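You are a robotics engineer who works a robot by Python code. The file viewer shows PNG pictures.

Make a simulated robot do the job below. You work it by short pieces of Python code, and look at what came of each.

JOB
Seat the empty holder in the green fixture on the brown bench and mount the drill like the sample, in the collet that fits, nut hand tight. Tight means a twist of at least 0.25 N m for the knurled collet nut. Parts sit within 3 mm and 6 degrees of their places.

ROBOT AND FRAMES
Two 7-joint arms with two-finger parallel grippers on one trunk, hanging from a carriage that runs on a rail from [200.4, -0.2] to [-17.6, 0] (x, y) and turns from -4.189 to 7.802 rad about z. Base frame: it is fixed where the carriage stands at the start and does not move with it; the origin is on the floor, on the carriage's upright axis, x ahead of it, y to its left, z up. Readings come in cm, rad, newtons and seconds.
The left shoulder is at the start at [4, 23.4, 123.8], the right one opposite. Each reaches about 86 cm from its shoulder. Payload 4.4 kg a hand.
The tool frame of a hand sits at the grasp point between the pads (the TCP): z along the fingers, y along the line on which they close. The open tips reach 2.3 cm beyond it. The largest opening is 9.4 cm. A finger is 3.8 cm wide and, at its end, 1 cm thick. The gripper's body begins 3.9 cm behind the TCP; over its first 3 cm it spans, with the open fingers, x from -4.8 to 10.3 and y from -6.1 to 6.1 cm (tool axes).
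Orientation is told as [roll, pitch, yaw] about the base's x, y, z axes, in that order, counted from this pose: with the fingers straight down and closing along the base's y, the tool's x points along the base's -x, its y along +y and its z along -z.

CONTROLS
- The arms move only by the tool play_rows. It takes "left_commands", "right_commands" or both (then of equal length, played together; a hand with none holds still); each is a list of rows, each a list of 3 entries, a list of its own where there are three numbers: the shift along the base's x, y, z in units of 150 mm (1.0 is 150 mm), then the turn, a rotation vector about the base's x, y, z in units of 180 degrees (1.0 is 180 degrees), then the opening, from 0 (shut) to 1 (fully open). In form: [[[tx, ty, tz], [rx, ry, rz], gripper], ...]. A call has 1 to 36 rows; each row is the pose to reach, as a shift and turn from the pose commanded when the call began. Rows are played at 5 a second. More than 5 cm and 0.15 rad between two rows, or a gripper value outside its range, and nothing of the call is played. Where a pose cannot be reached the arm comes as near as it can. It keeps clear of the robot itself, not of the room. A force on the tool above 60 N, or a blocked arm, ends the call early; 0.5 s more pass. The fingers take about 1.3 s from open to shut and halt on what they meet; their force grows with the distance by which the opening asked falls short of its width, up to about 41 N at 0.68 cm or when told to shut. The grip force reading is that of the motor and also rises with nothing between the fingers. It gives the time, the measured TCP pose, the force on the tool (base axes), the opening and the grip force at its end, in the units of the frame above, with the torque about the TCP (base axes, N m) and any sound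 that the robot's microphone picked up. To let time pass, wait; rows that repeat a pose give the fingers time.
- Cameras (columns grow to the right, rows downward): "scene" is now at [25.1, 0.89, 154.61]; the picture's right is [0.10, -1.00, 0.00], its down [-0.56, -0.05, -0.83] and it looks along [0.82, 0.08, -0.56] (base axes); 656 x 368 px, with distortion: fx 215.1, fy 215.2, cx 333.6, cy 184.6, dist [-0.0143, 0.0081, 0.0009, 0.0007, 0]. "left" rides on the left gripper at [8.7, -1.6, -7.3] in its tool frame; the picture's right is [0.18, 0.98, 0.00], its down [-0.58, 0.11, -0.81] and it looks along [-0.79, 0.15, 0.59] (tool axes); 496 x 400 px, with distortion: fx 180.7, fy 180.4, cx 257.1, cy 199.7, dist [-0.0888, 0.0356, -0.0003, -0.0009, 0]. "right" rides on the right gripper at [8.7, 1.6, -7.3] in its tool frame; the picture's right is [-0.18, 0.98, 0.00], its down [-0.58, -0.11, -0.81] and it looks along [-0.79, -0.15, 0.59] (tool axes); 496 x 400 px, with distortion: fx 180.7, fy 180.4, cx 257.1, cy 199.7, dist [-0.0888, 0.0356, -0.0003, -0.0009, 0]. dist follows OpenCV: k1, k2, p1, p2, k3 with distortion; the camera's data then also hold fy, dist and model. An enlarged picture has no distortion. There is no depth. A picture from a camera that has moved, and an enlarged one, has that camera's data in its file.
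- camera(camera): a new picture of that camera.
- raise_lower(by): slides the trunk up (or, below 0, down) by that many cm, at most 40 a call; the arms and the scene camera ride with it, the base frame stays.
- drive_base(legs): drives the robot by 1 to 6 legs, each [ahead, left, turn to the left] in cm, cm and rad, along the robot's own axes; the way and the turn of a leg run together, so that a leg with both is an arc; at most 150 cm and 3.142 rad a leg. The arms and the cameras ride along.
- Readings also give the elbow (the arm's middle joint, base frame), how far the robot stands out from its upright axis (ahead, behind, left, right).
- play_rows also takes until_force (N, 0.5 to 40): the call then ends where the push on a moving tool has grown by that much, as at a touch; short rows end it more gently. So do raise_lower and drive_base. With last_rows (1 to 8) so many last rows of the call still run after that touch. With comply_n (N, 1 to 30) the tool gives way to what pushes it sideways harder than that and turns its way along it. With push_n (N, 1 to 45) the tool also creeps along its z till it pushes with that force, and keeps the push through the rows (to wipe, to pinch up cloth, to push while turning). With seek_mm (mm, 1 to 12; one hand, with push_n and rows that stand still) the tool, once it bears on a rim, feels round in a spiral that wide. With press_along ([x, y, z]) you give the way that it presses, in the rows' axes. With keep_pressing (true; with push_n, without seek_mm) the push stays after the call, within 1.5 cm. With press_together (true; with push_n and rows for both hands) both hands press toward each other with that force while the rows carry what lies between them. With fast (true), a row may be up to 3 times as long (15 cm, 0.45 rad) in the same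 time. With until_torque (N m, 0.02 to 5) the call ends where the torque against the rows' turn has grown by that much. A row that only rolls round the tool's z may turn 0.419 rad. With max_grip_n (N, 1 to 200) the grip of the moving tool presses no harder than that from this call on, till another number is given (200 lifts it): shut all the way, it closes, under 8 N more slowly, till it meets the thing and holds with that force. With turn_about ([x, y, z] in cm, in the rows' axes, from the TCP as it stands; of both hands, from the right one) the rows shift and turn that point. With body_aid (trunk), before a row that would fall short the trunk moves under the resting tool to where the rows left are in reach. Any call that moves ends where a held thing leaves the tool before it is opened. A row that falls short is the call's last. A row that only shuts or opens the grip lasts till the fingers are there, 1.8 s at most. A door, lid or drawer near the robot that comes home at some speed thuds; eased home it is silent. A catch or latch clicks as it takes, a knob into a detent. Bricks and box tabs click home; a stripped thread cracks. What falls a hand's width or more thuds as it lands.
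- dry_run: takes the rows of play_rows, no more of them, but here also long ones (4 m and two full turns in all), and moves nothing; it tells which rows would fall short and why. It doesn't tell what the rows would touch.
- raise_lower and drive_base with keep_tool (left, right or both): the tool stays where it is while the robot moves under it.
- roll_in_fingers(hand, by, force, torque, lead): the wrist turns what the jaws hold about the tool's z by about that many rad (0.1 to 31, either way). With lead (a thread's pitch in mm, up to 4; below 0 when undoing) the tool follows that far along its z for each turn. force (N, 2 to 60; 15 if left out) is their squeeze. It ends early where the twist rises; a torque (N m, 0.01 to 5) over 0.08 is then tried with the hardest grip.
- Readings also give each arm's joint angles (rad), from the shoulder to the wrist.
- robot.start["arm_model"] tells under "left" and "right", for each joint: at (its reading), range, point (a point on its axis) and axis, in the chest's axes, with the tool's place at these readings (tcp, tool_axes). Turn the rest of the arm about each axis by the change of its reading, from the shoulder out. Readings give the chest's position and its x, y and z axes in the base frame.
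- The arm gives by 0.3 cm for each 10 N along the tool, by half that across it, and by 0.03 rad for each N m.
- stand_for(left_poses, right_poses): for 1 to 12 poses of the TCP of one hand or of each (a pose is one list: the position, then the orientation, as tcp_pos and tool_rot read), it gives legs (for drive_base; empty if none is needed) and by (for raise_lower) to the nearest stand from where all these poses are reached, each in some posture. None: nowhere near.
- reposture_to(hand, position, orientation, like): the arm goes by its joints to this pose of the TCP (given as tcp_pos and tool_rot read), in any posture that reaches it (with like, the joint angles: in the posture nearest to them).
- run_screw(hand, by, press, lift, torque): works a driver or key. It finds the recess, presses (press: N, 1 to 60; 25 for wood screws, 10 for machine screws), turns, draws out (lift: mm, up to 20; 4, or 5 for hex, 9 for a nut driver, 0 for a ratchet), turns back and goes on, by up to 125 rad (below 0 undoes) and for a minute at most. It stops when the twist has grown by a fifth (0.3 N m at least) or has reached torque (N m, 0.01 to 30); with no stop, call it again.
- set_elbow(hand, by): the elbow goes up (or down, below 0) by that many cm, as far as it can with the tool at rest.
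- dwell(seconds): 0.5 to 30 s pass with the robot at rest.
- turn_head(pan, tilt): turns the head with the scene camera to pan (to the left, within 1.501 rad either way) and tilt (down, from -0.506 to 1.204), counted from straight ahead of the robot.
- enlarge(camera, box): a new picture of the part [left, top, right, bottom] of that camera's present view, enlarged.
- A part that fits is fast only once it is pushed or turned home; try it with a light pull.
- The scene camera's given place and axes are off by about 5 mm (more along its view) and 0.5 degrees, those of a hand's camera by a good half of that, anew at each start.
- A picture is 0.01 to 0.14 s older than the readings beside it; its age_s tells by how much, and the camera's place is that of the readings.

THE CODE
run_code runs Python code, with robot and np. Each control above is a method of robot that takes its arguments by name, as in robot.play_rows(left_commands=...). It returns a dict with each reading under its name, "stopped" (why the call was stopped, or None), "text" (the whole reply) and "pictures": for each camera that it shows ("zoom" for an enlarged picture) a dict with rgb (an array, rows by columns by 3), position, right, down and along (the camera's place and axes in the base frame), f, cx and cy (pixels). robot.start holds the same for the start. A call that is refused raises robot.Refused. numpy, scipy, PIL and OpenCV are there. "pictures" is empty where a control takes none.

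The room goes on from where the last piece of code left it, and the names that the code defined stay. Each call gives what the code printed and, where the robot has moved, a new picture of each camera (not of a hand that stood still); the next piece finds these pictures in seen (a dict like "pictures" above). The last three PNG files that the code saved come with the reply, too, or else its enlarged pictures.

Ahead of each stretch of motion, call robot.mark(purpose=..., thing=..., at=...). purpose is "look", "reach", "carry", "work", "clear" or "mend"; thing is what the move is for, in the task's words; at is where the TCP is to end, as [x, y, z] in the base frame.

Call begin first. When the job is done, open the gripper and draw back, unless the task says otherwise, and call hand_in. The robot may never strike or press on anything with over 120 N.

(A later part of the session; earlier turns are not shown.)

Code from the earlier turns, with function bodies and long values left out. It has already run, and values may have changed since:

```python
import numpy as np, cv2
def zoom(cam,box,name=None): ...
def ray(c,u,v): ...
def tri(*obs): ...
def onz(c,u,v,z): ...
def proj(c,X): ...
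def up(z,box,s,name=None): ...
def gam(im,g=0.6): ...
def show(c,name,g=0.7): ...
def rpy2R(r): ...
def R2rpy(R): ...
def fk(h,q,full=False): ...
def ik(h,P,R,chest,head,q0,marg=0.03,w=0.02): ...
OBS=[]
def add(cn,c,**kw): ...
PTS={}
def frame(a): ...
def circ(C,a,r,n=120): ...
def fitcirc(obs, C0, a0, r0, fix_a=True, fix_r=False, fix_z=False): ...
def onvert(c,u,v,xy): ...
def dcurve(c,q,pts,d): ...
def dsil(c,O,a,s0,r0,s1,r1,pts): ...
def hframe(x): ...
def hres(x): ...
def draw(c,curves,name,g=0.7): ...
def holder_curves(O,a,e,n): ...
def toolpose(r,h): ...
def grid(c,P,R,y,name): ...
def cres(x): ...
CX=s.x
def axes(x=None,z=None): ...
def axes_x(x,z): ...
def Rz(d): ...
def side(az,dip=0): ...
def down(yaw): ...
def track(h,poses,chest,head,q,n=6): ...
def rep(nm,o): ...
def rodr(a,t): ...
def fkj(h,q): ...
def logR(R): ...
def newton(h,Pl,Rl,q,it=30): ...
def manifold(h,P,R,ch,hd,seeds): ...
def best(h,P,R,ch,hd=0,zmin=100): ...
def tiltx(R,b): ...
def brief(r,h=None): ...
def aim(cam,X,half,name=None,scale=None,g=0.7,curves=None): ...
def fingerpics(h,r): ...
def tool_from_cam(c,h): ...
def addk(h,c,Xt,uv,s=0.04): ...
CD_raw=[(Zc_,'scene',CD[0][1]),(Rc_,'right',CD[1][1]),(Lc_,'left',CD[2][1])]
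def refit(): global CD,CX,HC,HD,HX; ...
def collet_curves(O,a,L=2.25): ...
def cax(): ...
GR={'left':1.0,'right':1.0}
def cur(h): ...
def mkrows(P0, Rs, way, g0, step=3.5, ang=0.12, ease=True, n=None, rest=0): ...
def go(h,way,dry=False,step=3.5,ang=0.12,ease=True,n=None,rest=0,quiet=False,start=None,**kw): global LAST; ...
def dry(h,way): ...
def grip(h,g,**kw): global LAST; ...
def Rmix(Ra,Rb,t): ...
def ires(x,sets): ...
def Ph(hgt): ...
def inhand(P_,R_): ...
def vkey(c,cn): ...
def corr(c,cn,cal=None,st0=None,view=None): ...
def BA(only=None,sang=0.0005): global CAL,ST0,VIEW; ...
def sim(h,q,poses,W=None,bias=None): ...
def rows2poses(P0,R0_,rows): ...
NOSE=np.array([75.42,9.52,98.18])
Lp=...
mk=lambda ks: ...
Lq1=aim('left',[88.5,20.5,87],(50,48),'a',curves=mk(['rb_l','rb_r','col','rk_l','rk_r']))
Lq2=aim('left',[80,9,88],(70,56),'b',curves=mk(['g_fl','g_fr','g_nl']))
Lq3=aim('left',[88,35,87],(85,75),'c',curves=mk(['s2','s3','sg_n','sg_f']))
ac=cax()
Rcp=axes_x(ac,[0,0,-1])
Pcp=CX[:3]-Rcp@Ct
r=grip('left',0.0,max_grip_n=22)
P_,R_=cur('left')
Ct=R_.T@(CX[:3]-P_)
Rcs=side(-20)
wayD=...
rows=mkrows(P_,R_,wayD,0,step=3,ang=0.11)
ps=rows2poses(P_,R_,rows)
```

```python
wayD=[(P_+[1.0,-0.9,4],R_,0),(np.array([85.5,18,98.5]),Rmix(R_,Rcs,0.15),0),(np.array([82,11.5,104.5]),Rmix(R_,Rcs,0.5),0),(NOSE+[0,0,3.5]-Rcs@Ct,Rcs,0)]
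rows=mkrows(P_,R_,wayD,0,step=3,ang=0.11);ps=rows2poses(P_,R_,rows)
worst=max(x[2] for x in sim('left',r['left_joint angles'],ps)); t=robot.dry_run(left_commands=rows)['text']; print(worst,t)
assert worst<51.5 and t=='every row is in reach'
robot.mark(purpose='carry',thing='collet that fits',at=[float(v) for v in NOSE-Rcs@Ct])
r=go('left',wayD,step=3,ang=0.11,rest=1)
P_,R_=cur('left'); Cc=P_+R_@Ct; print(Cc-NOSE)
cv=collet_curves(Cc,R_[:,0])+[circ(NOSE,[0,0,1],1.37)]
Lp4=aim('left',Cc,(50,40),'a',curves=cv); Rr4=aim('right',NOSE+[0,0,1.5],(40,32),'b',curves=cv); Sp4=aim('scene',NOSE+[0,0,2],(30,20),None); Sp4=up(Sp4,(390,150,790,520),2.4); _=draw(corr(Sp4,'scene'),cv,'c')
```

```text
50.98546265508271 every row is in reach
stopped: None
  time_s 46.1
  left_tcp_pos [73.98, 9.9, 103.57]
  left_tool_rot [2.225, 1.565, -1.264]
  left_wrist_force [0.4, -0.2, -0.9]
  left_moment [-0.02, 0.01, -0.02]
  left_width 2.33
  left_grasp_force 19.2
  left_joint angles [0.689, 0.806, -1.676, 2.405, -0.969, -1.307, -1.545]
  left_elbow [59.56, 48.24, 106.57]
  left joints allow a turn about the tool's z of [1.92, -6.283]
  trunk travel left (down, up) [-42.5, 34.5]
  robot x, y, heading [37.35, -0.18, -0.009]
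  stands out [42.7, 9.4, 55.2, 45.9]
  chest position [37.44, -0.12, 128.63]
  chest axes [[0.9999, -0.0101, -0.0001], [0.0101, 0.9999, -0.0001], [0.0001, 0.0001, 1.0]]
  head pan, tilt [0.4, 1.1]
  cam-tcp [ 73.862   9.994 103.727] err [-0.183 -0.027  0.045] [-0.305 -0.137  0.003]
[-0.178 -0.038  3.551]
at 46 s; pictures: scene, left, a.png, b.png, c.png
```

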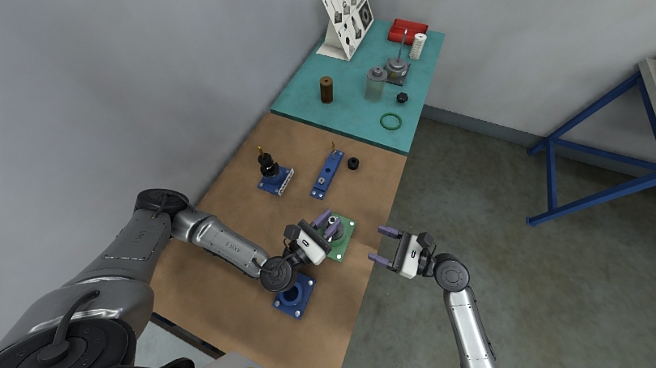

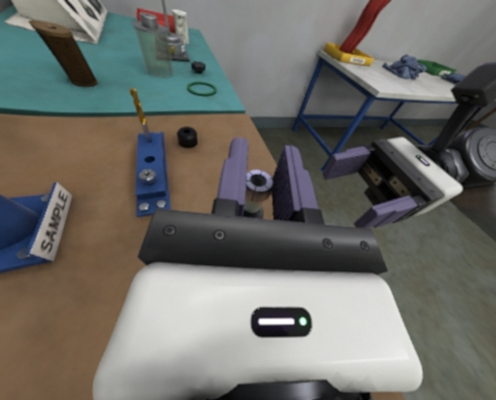

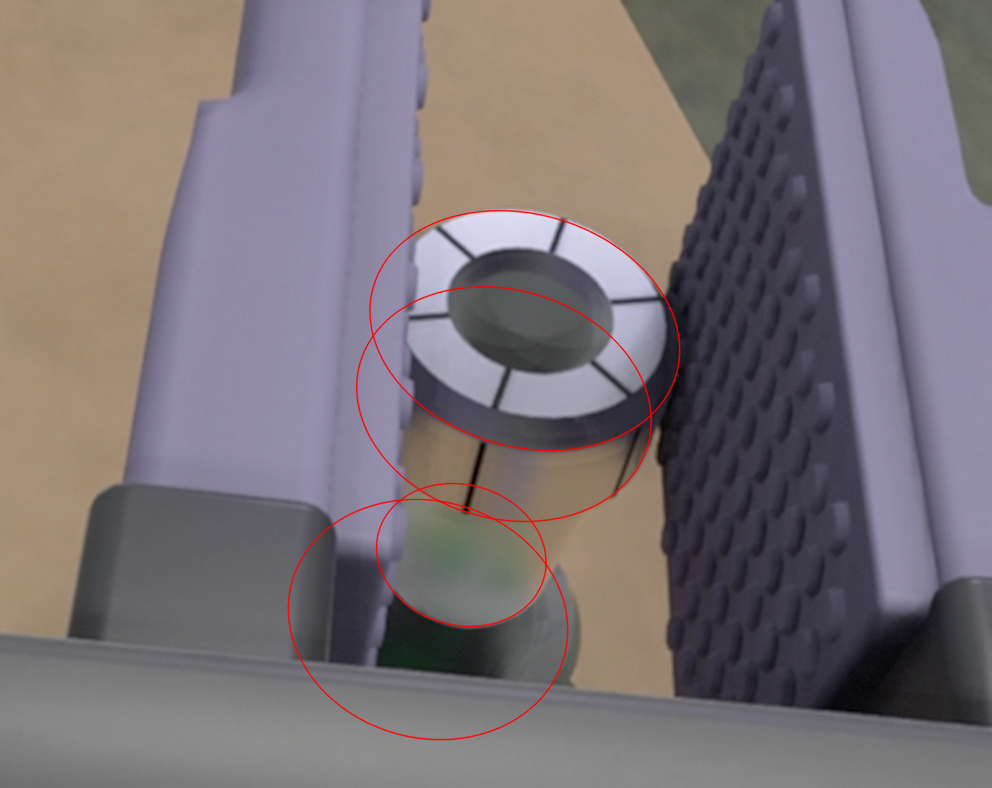

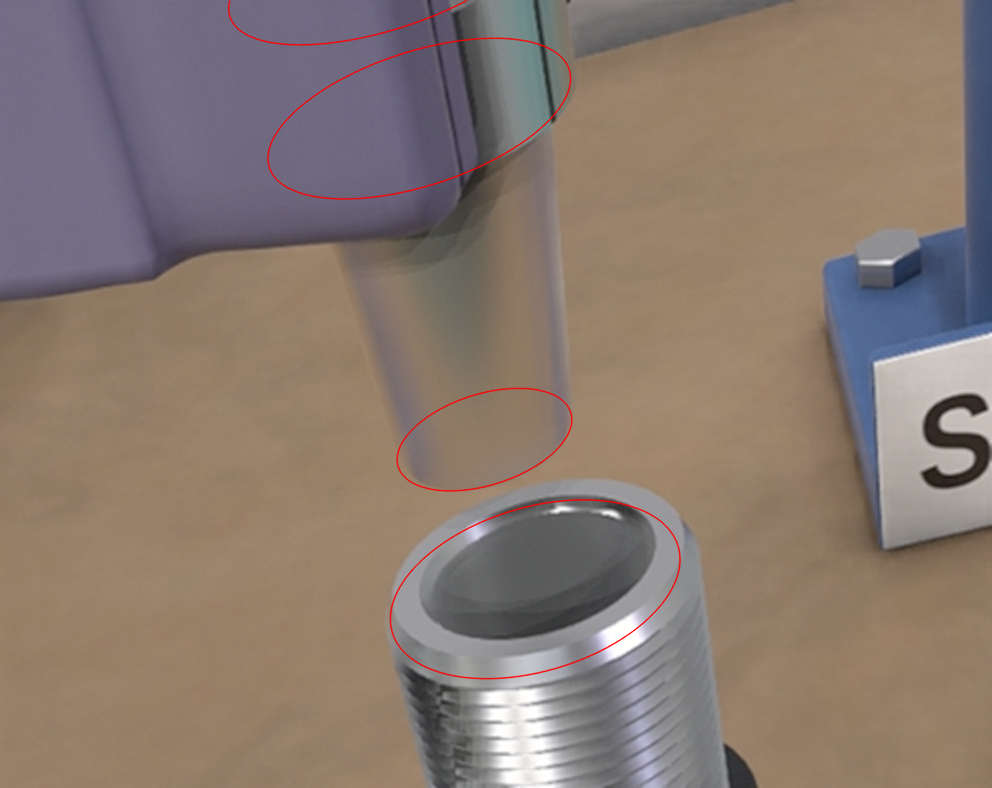

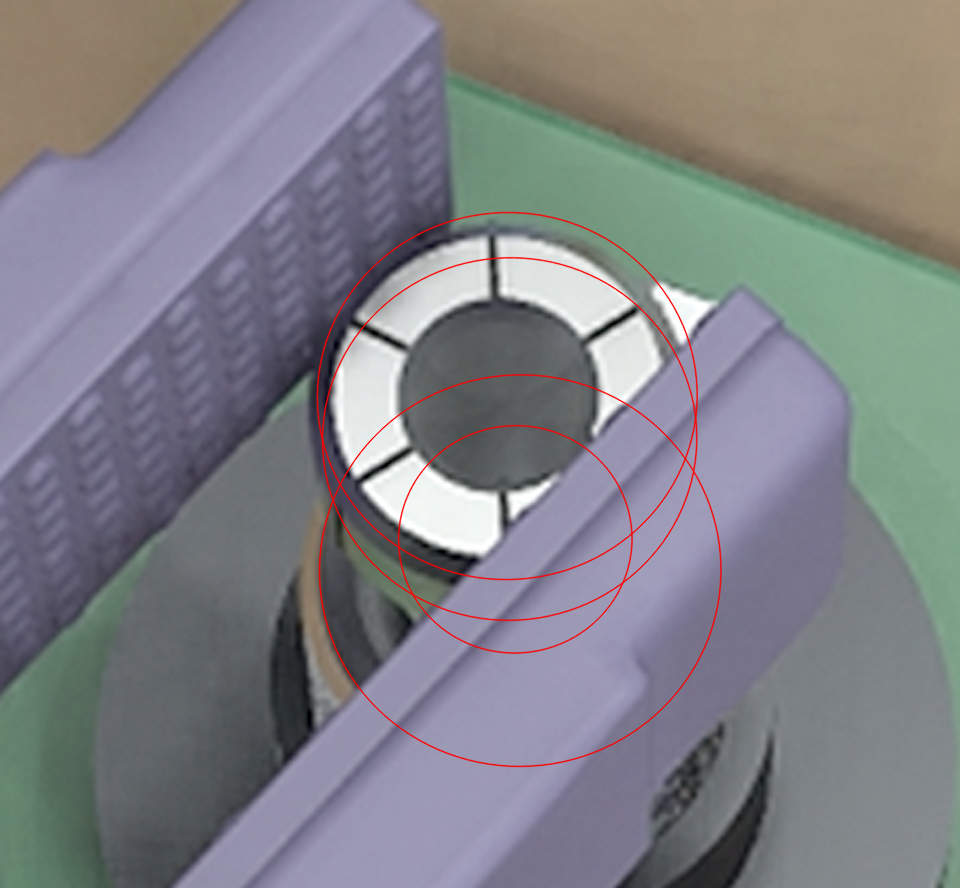

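```python
r=go('left',[(P_+[0.2,0.05,-1.0],Rcs,0),(P_+[0.2,0.05,-3.75],Rcs,0)],step=0.3,ease=False,until_force=4)
P_,R_=cur('left'); Cc=P_+R_@Ct; print(Cc-NOSE)
cv=collet_curves(Cc,R_[:,0])+[circ(NOSE,[0,0,1],1.37)]
Rr4=aim('right',NOSE+[0,0,0.5],(40,32),'b'); Lp4=aim('left',Cc,(50,40),'a',curves=cv)
```

```text
stopped: stopped in row 13 (left hand): the force on the tool changed by as much as was asked; the commanded pose now lies on the row's line, as far along as the tool got
  time_s 49.4
  left_tcp_pos [74.19, 9.95, 100.35]
  left_tool_rot [-1.954, 1.565, 0.836]
  left_wrist_force [-2.6, -0.4, 1.2]
  left_moment [-0.05, 0.04, -0.03]
  left_width 2.33
  left_grasp_force 18.9
  left_joint angles [0.661, 0.794, -1.705, 2.307, -1.038, -1.278, -1.468]
  left_elbow [59.19, 47.72, 106.39]
  left joints allow a turn about the tool's z of [1.92, -6.283]
  trunk travel left (down, up) [-42.6, 34.4]
  robot x, y, heading [37.35, -0.18, -0.009]
  stands out [42.6, 9.4, 55.0, 45.9]
  chest position [37.38, -0.16, 128.87]
  chest axes [[0.9999, -0.0101, -0.0002], [0.0101, 0.9999, -0.0001], [0.0002, 0.0001, 1.0]]
  head pan, tilt [0.4, 1.1]
  stopped in row 13 (left hand) the force on the tool changed by as much as was asked; the commanded pose now lies on the row's line, as far along as the tool got
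  cam-tcp [ 74.098   9.999 100.354] err [ 0.036 -0.044  0.377] [ 0.198 -0.157 -0.091]
[ 0.058 -0.016  0.173]
at 49 s; pictures: scene, left, b.png, a.png
```

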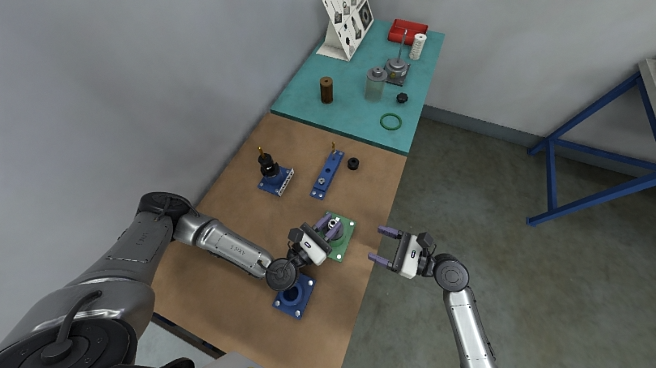

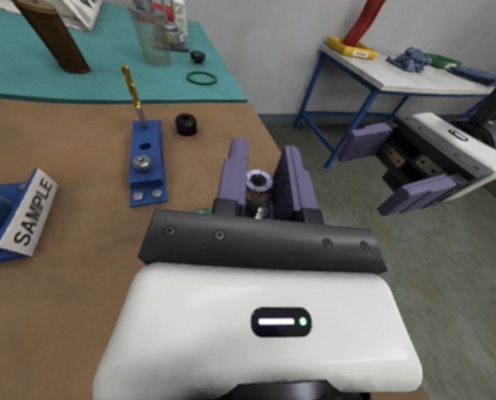

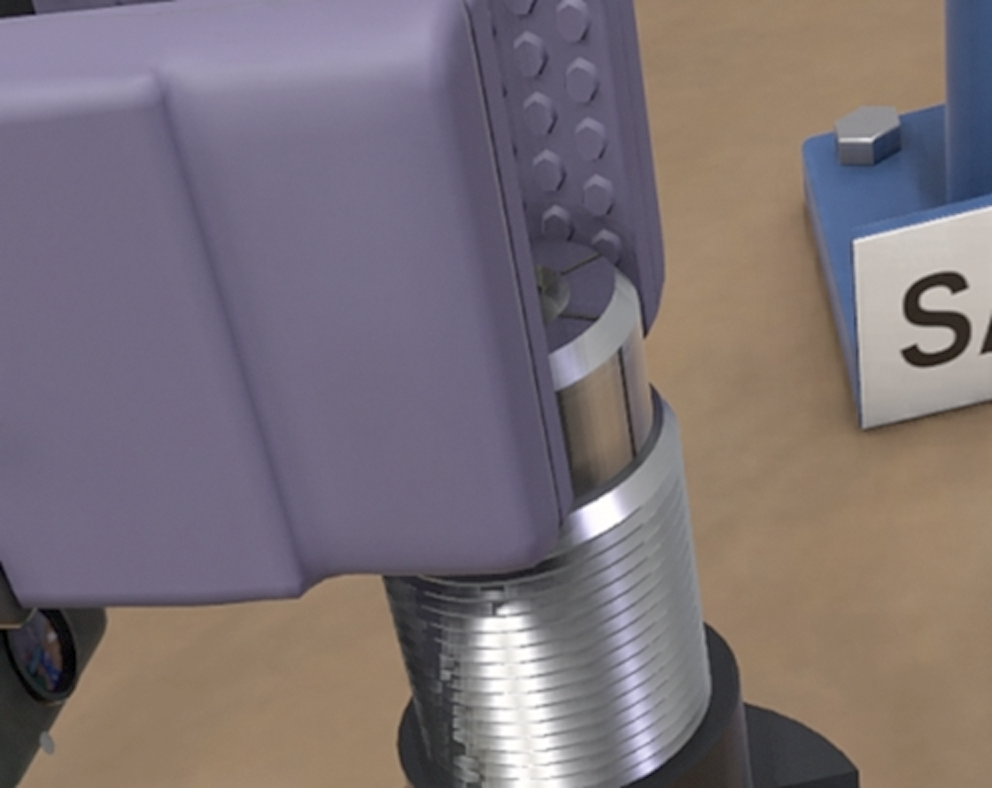

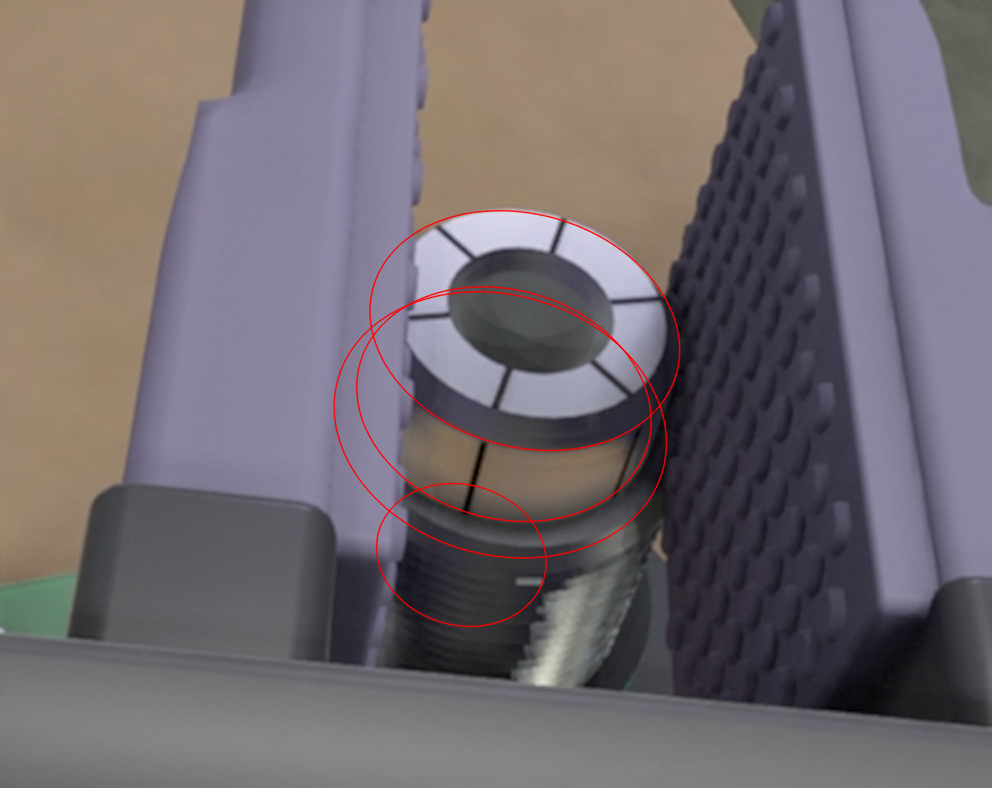

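```python
P_,R_=cur('left'); CH=np.array(r['chest position'])
NUT=PTS['nut'].copy(); Pn=NUT+[0,0,-0.05]; Rn=down(-180)
wayE=[(P_+[-0.4,0.15,3.5],R_,0.5),(np.array([84,11.3,106.]),Rmix(R_,Rn,0.5),0.58),(np.array([98,12.3,101.]),Rmix(R_,Rn,0.92),0.6),(Pn+[0,0,5.5],Rn,0.6)]
rowsE=mkrows(P_,R_,wayE,0.45,step=3.3,ang=0.12);ps=rows2poses(P_,R_,rowsE)
for i,(x,pp) in enumerate(zip(sim('left',r['left_joint angles'],ps),ps)):
    if i%2==0: print(i,np.round(pp[0],1),np.round(x[0],2),'el',np.round(x[1],1),'worst',round(x[2],1),round(x[3],2),'body',np.round(pp[0]+pp[1]@[-4.8,0,-5],1))
print(robot.dry_run(left_commands=rowsE)['text']); dry('left',wayE+[(Pn,Rn,0.6)])
```

```text
0 [ 73.8  10.1 102.3] [ 0.68  0.81 -1.69  2.37 -1.   -1.29 -1.51] el [ 59.2  48.  106.8] worst 48.1 0.0 body [69.2 11.8 97.5]
2 [ 73.8  10.2 104.2] [ 0.71  0.82 -1.67  2.44 -0.88 -1.33 -1.58] el [ 59.8  48.2 107.5] worst 48.3 0.0 body [68.8 12.  99.7]
4 [ 75.   10.5 105. ] [ 0.77  0.81 -1.61  2.5  -0.59 -1.38 -1.65] el [ 61.4  48.  108.7] worst 48.0 0.0 body [ 69.3  12.1 101.4]
6 [ 78.   10.8 105.6] [ 0.89  0.8  -1.51  2.48 -0.18 -1.43 -1.69] el [ 64.   47.6 111. ] worst 47.6 0.0 body [ 71.6  12.3 103.4]
8 [ 82.4  11.2 106. ] [ 1.02  0.77 -1.42  2.37  0.28 -1.43 -1.74] el [ 66.9  46.8 114. ] worst 47.0 0.0 body [ 75.6  12.5 105.5]
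10 [ 87.4  11.6 105.5] [ 1.12  0.71 -1.36  2.14  0.68 -1.43 -1.85] el [ 69.5  45.1 116.4] worst 45.4 0.0 body [ 80.7  12.5 106.9]
12 [ 93.2  11.9 103.6] [ 1.19  0.61 -1.35  1.81  0.97 -1.44 -2.03] el [ 72.2  41.8 117.3] worst 42.3 0.0 body [ 87.   12.5 106.6]
14 [ 97.7  12.3 101.2] [ 1.22  0.49 -1.35  1.47  1.16 -1.49 -2.2 ] el [ 74.4  37.7 117.6] worst 38.1 0.0 body [ 92.3  12.5 105.5]
16 [100.6  12.6  98.2] [ 1.21  0.4  -1.36  1.24  1.19 -1.47 -2.32] el [ 75.4  34.6 116.9] worst 35.0 0.0 body [ 95.5  12.7 102.9]
18 [102.6  12.8  94.9] [ 1.19  0.32 -1.37  1.03  1.21 -1.44 -2.44] el [ 75.9  31.6 116. ] worst 31.9 0.0 body [97.7 12.8 99.8]
every row is in reach
every row is in reach
at 49 s; pictures: scene
```

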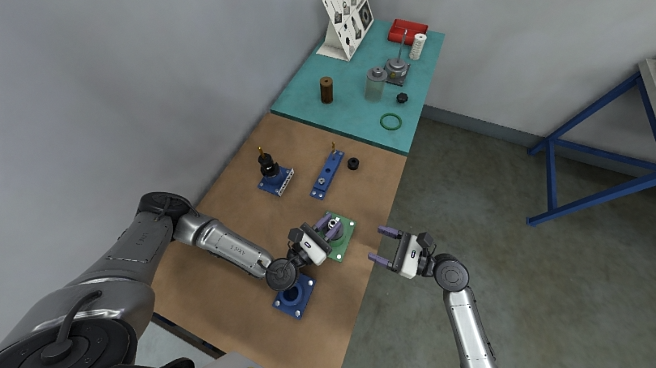

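```python
Rn=down(-177)
wayE=[(P_+[0.3,0,3.2],R_,0.5),(np.array([84.5,11.3,105.5]),Rmix(R_,Rn,0.45),0.58),(np.array([98,12.3,101.]),Rmix(R_,Rn,0.92),0.6),(Pn+[0,0,5.5],Rn,0.6)]
robot.mark(purpose='clear',thing='collet',at=[float(v) for v in wayE[0][0]])
r=grip('left',0.42)
robot.mark(purpose='reach',thing='knurled collet nut',at=[float(v) for v in Pn])
r=go('left',wayE,step=3.3,ang=0.12)
def nut_curves(T,a=[0,0,1.]):
    a=np.array(a); return [circ(T,a,0.75),circ(T,a,1.75),circ(T-0.35*a,a,2.1),circ(T-2.9*a,a,2.1)]
Ln=aim('left',NUT-[0,0,1],(50,40),'a',curves=nut_curves(NUT),g=0.55)
Rr5=aim('right',NOSE+[0,0,0.3],(30,24),'b'); Sp5=aim('scene',NOSE,(30,20),None); Sp5=up(Sp5,(390,150,790,520),2.4); show(Sp5,'c')
```

```text
None {'left_tcp_pos': [74.3, 10.03, 100.2], 'left_wrist_force': [0.8, 0.1, 0.2], 'left_mean force': [-0.9, -0.67, 0.68], 'left_moment': [0.02, 0.02, 0.0], 'left_width': 3.89, 'left_grasp_force': 0.0}
stopped: None
  time_s 54.6
  left_tcp_pos [103.5, 12.69, 93.3]
  left_tool_rot [-0.002, -0.001, -3.088]
  left_wrist_force [0.3, 0.3, 0.4]
  left_moment [0.01, 0.01, 0.01]
  left_width 5.61
  left_grasp_force 0.2
  left_joint angles [1.175, 0.258, -1.346, 0.908, 1.197, -1.429, -2.445]
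  left_elbow [76.25, 29.37, 115.07]
  left joints allow a turn about the tool's z of [0.524, -6.109]
  trunk travel left (down, up) [-42.6, 34.4]
  robot x, y, heading [37.35, -0.17, -0.009]
  stands out [77.5, 9.4, 37.9, 45.9]
  chest position [37.46, -0.06, 129.02]
  chest axes [[0.9999, -0.0101, 0.0], [0.0101, 0.9999, 0.0001], [0.0, -0.0001, 1.0]]
  head pan, tilt [0.4, 1.1]
  cam-tcp [103.681  12.801  93.446] err [ 0.248 -0.097  0.106] [ 0.07  -0.011  0.097]
at 55 s; pictures: scene, left, a.png, b.png, c.png
```

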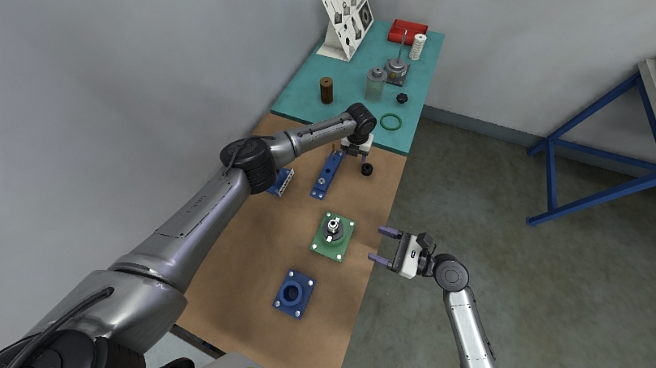

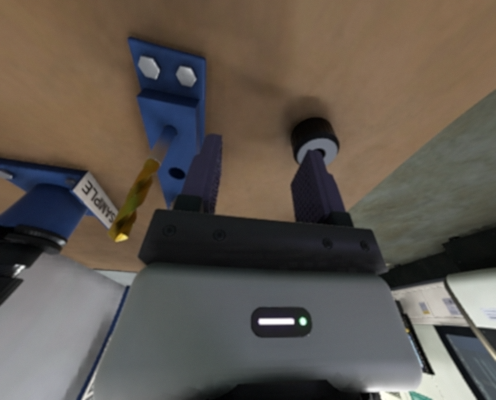

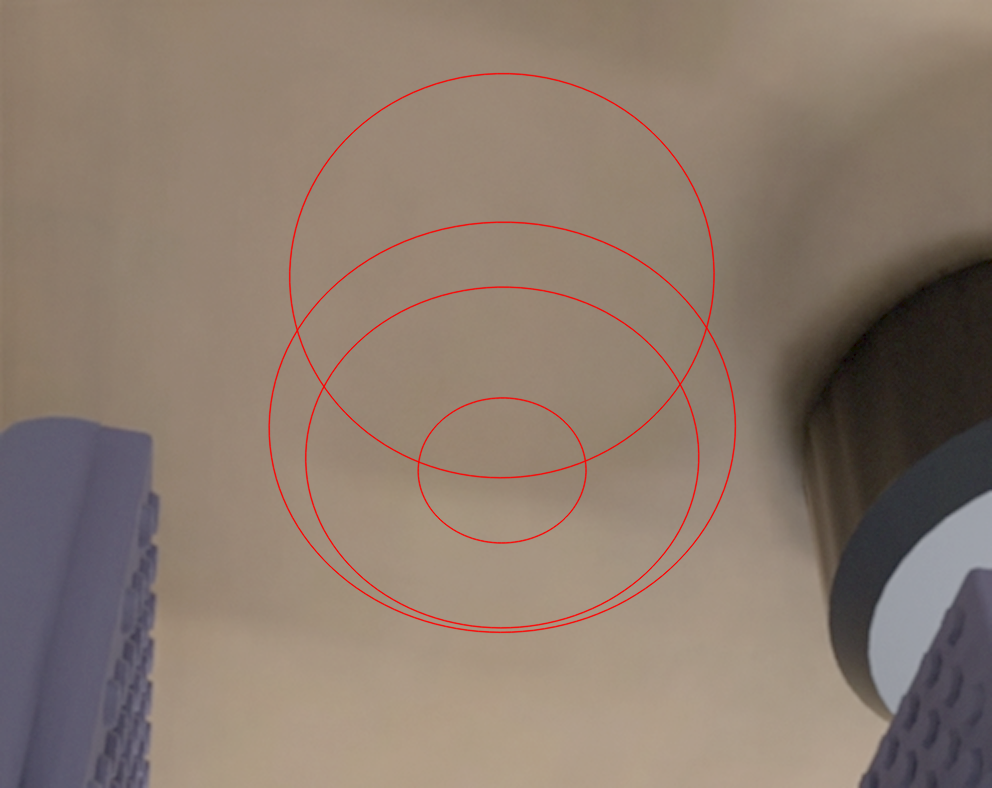

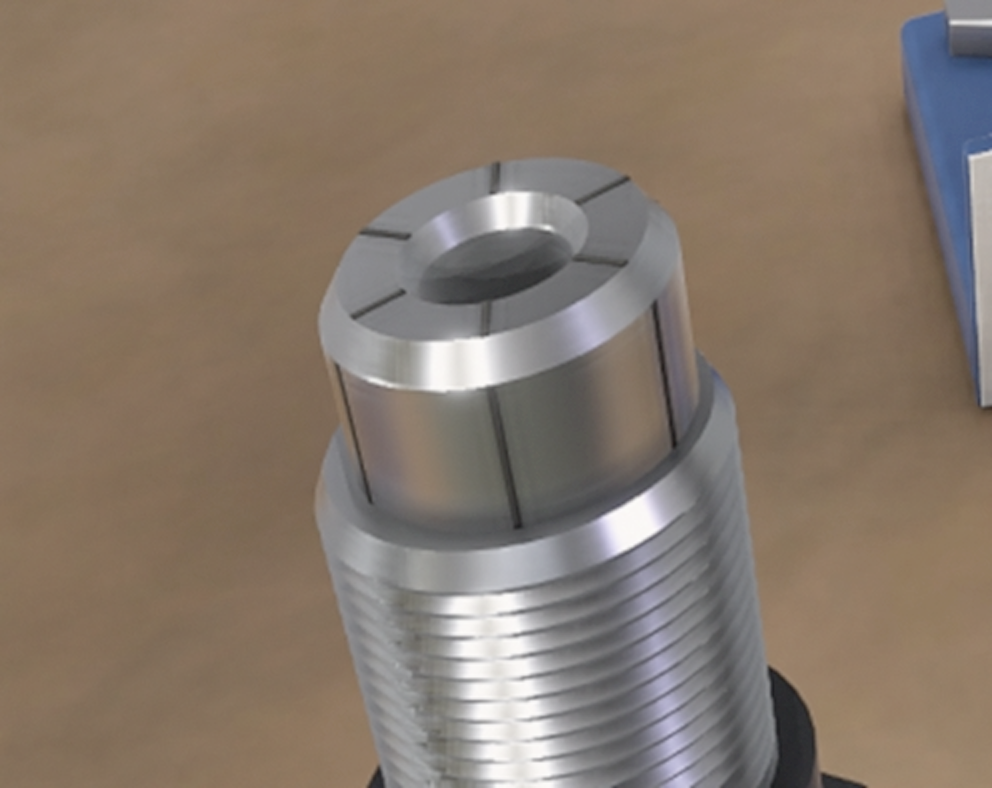

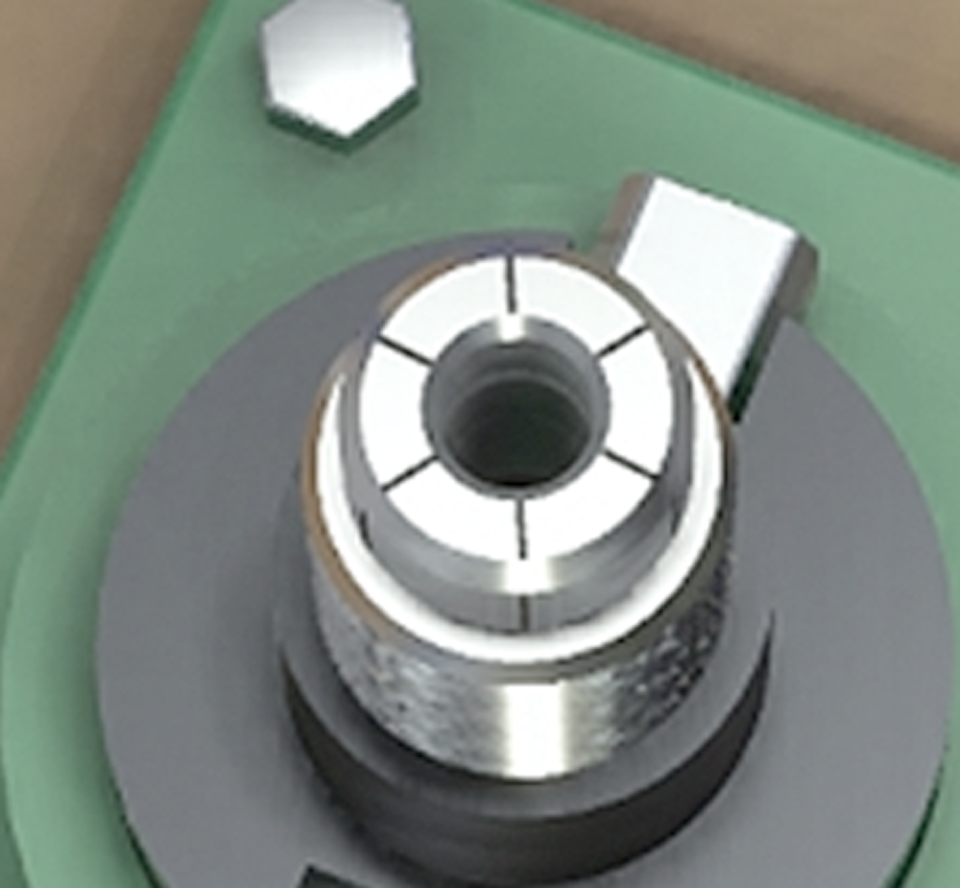

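```python
cs=corr(robot.camera(camera='scene')['pictures']['scene'],'scene')
g=onz(cs,367,167,87.9); print(g)
Sn2=aim('scene',g,(30,20),None); Sn2=up(Sn2,(390,150,790,520),2.4); draw(corr(Sn2,'scene'),nut_curves(g),'a',0.55)
Ln=aim('left',g-[0,0,1],(45,36),'b',g=0.55)
Rn3=aim('right',g-[0,0,1],(40,32),'c',g=0.55)
```

```text
[103.046   7.427  87.9  ]
at 55 s; pictures: a.png, b.png, c.png
```

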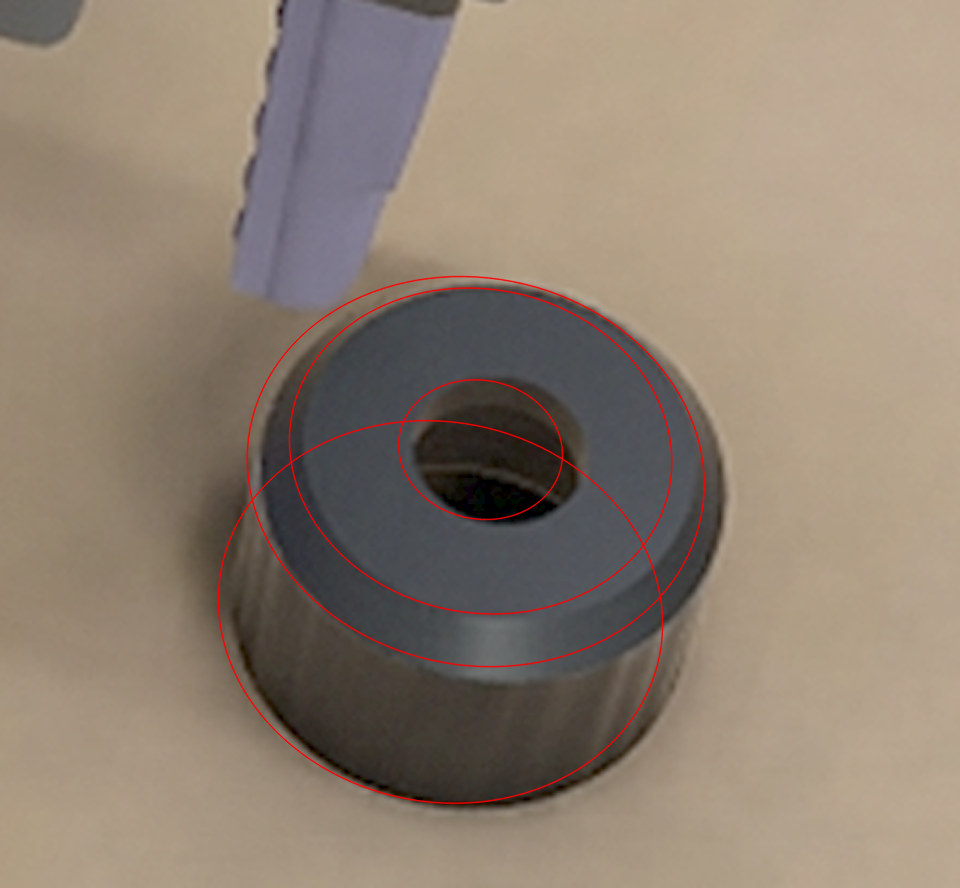

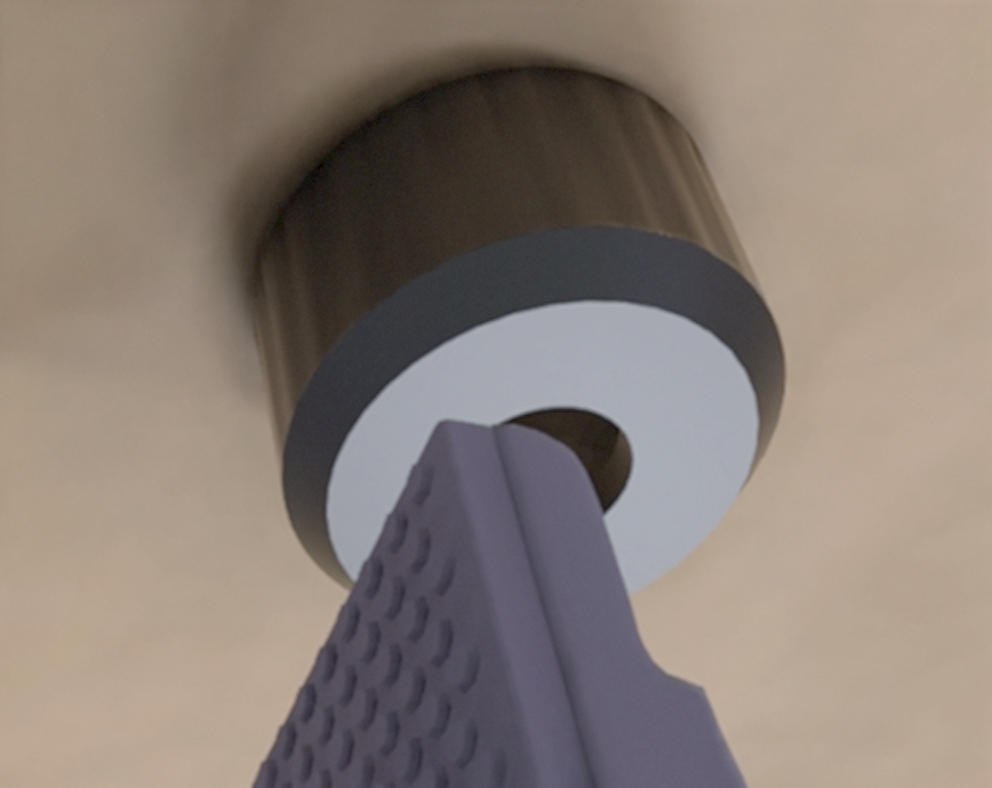

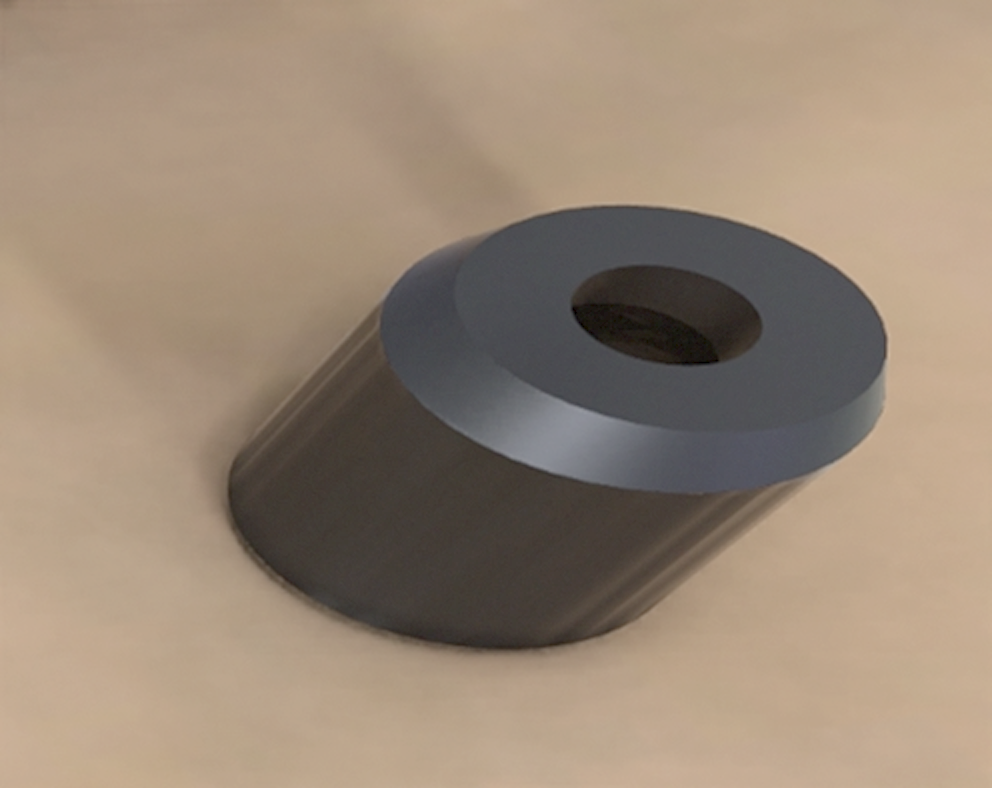

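```python
cL,cR,cS=corr(Ln,'left'),corr(Rn3,'right'),corr(Sn2,'scene')
top=[(cL,[(328,510),(360,415),(450,342),(590,300),(700,325),(758,420),(740,495),(680,560),(345,572)]),(cR,[(455,295),(500,228),(620,206),(760,228),(860,285),(887,345),(840,410),(720,432),(590,408),(490,352)]),(cS,[(302,440),(490,288),(698,460),(510,619),(370,570),(640,575)])]
print(fitcirc(top,g,[0,0,1],1.8)); N1=fitcirc(top[:1],[103.1,7.3,87.89],[0,0,1],1.8,fix_z=True);print(N1)
print(fitcirc([(cL,[(283,480),(330,355),(440,268),(590,225),(720,260),(785,370)]),(cR,[(380,320),(430,410),(550,472),(700,492),(830,465)])],g,[0,0,1],2.1))
print(fitcirc([(cL,[(260,255),(330,150),(440,85),(540,66),(650,98)]),(cR,[(229,490),(290,590),(400,635),(520,648),(620,628)])],g-[0,0,2.9],[0,0,1],2.1))
Ld=aim('left',[102.06,20.5,92],(80,85),'a',curves=mk(['dtip','dbase','rbf_l','rbf_r','hole','rkf_r']))
Ls=aim('right',[86.53,37.4,97],(40,50),'b',g=0.55) if proj(corr(robot.camera(camera='right')['pictures']['right'],'right'),[86.53,37.4,97])[0,1]>0 else None
```

```text
(array([103.112,   7.349,  88.069]), array([0., 0., 1.]), np.float64(1.7994839594976213), np.float64(0.16328027246780294))
(array([103.079,   7.208,  87.89 ]), array([0., 0., 1.]), np.float64(1.8249832895653508), np.float64(0.015374538565245408))
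(array([103.135,   7.362,  87.578]), array([0., 0., 1.]), np.float64(2.156107669344415), np.float64(0.11155874254841797))
(array([103.136,   7.385,  85.106]), array([0., 0., 1.]), np.float64(2.120360576764267), np.float64(0.09168765240368146))
at 55 s; pictures: a.png
```

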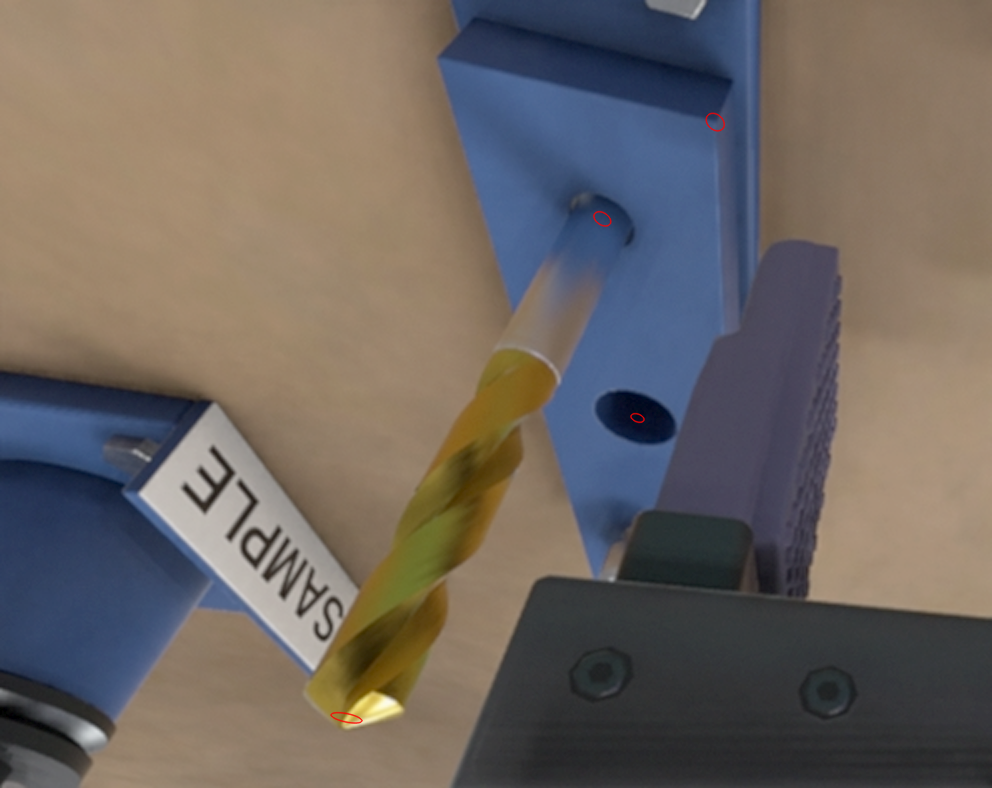

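```python
NUT=np.array([103.08,7.23,87.9]); Pn=NUT+[0,0,-0.05]
wayF=[(Pn+[0.05,0.5,4.2],Rn,0.6),(Pn+[0,0,2.4],Rn,0.6),(Pn,Rn,0.6)]
rows=mkrows(*cur('left'),wayF,0.6,step=1.5); t=robot.dry_run(left_commands=rows)['text']; print(t); assert t=='every row is in reach'
robot.mark(purpose='reach',thing='knurled collet nut',at=[float(v) for v in Pn])
r=go('left',wayF,step=1.5,until_force=6)
def nut_curves(T,a=[0,0,1.]):
    a=np.array(a); return [circ(T,a,0.77),circ(T,a,1.8),circ(T-0.42*a,a,2.15),circ(T-2.9*a,a,2.15)]
P_,R_=cur('left'); print(R_.T@(NUT-P_))
Ln=aim('left',NUT-[0,0,1],(60,48),'a',curves=nut_curves(NUT),g=0.55)
```

```text
every row is in reach
stopped: None
  time_s 59.2
  left_tcp_pos [102.76, 7.06, 87.75]
  left_tool_rot [-0.002, 0.0, -3.088]
  left_wrist_force [0.5, -0.9, -0.7]
  left_moment [-0.02, 0.01, 0.0]
  left_width 5.61
  left_grasp_force 0.1
  left_joint angles [1.114, 0.082, -1.356, 0.691, 1.145, -1.328, -2.466]
  left_elbow [76.03, 22.83, 112.74]
  left joints allow a turn about the tool's z of [0.524, -5.585]
  trunk travel left (down, up) [-42.6, 34.4]
  robot x, y, heading [37.35, -0.18, -0.009]
  stands out [76.7, 9.4, 31.2, 45.9]
  chest position [37.46, -0.07, 129.02]
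  chest axes [[0.9999, -0.0101, 0.0], [0.0101, 0.9999, -0.0001], [0.0, 0.0001, 1.0]]
  head pan, tilt [0.4, 1.1]
  cam-tcp [102.835   7.158  87.706] err [-0.245 -0.072 -0.144] [0.035 0.05  0.152]
[ 0.249 -0.058 -0.194]
at 59 s; pictures: scene, left, a.png
```

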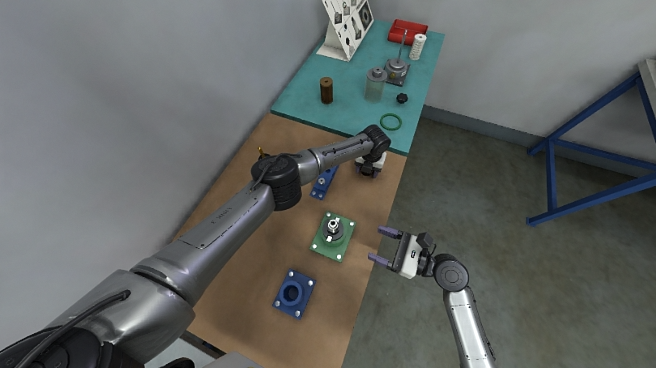

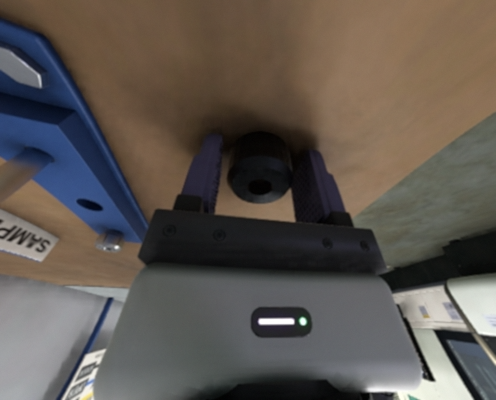

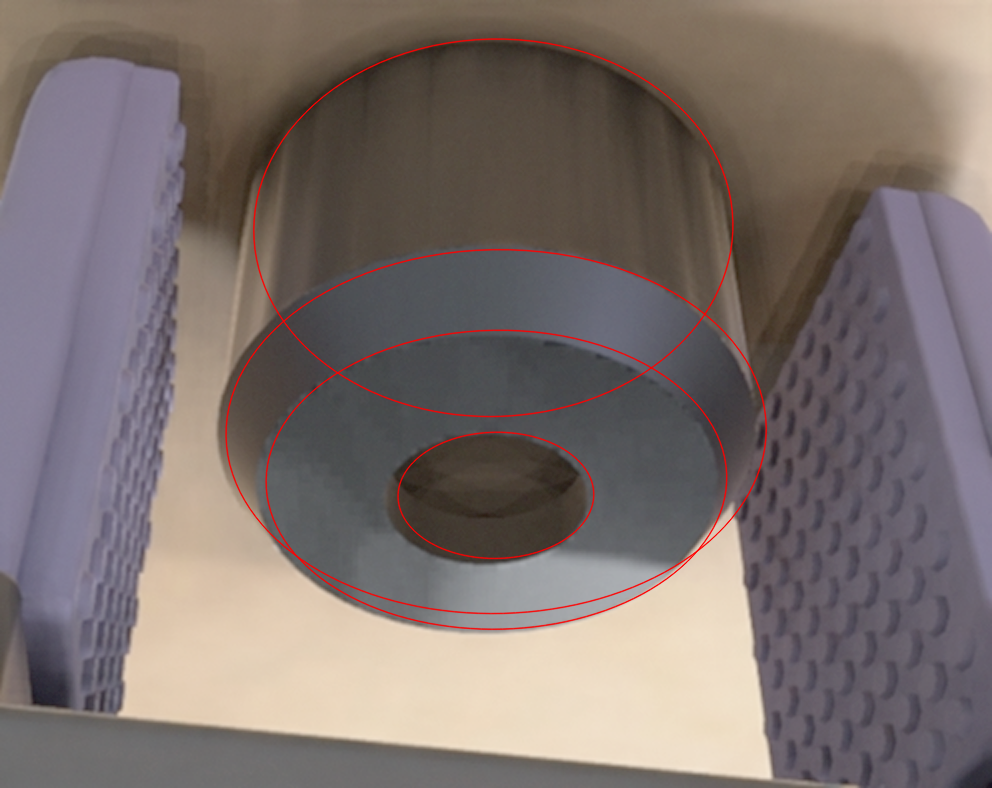

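```python
d=R_@np.array([0.25,-0.10,-0.1]); row=[list(map(float,d/15)),[0,0,0]]
r=robot.play_rows(left_commands=[row+[0.54],row+[0.0]],max_grip_n=25); GR['left']=0; brief(r,'left')
P_,R_=cur('left'); print(R_.T@(NUT-P_))
Ln=aim('left',NUT-[0,0,1],(60,48),'a',curves=nut_curves(P_+R_@[0,0,-0.1]),g=0.55)
```

```text
stopped: None
  time_s 60.4
  left_tcp_pos [103.04, 7.2, 87.78]
  left_tool_rot [0.0, 0.0, -3.088]
  left_wrist_force [-0.7, -0.3, 0.4]
  left_moment [0.02, 0.01, 0.03]
  left_width 4.22
  left_grasp_force 24.7
  left_joint angles [1.117, 0.079, -1.353, 0.677, 1.147, -1.328, -2.475]
  left_elbow [75.77, 22.73, 113.29]
  left joints allow a turn about the tool's z of [0.524, -5.585]
  trunk travel left (down, up) [-42.6, 34.4]
  robot x, y, heading [37.35, -0.18, -0.009]
  stands out [77.0, 9.4, 31.1, 45.9]
  chest position [37.46, -0.06, 129.02]
  chest axes [[0.9999, -0.0101, 0.0], [0.0101, 0.9999, 0.0], [0.0, 0.0, 1.0]]
  head pan, tilt [0.4, 1.1]
[-0.08   0.133 -0.086]
at 60 s; pictures: scene, left, a.png
```

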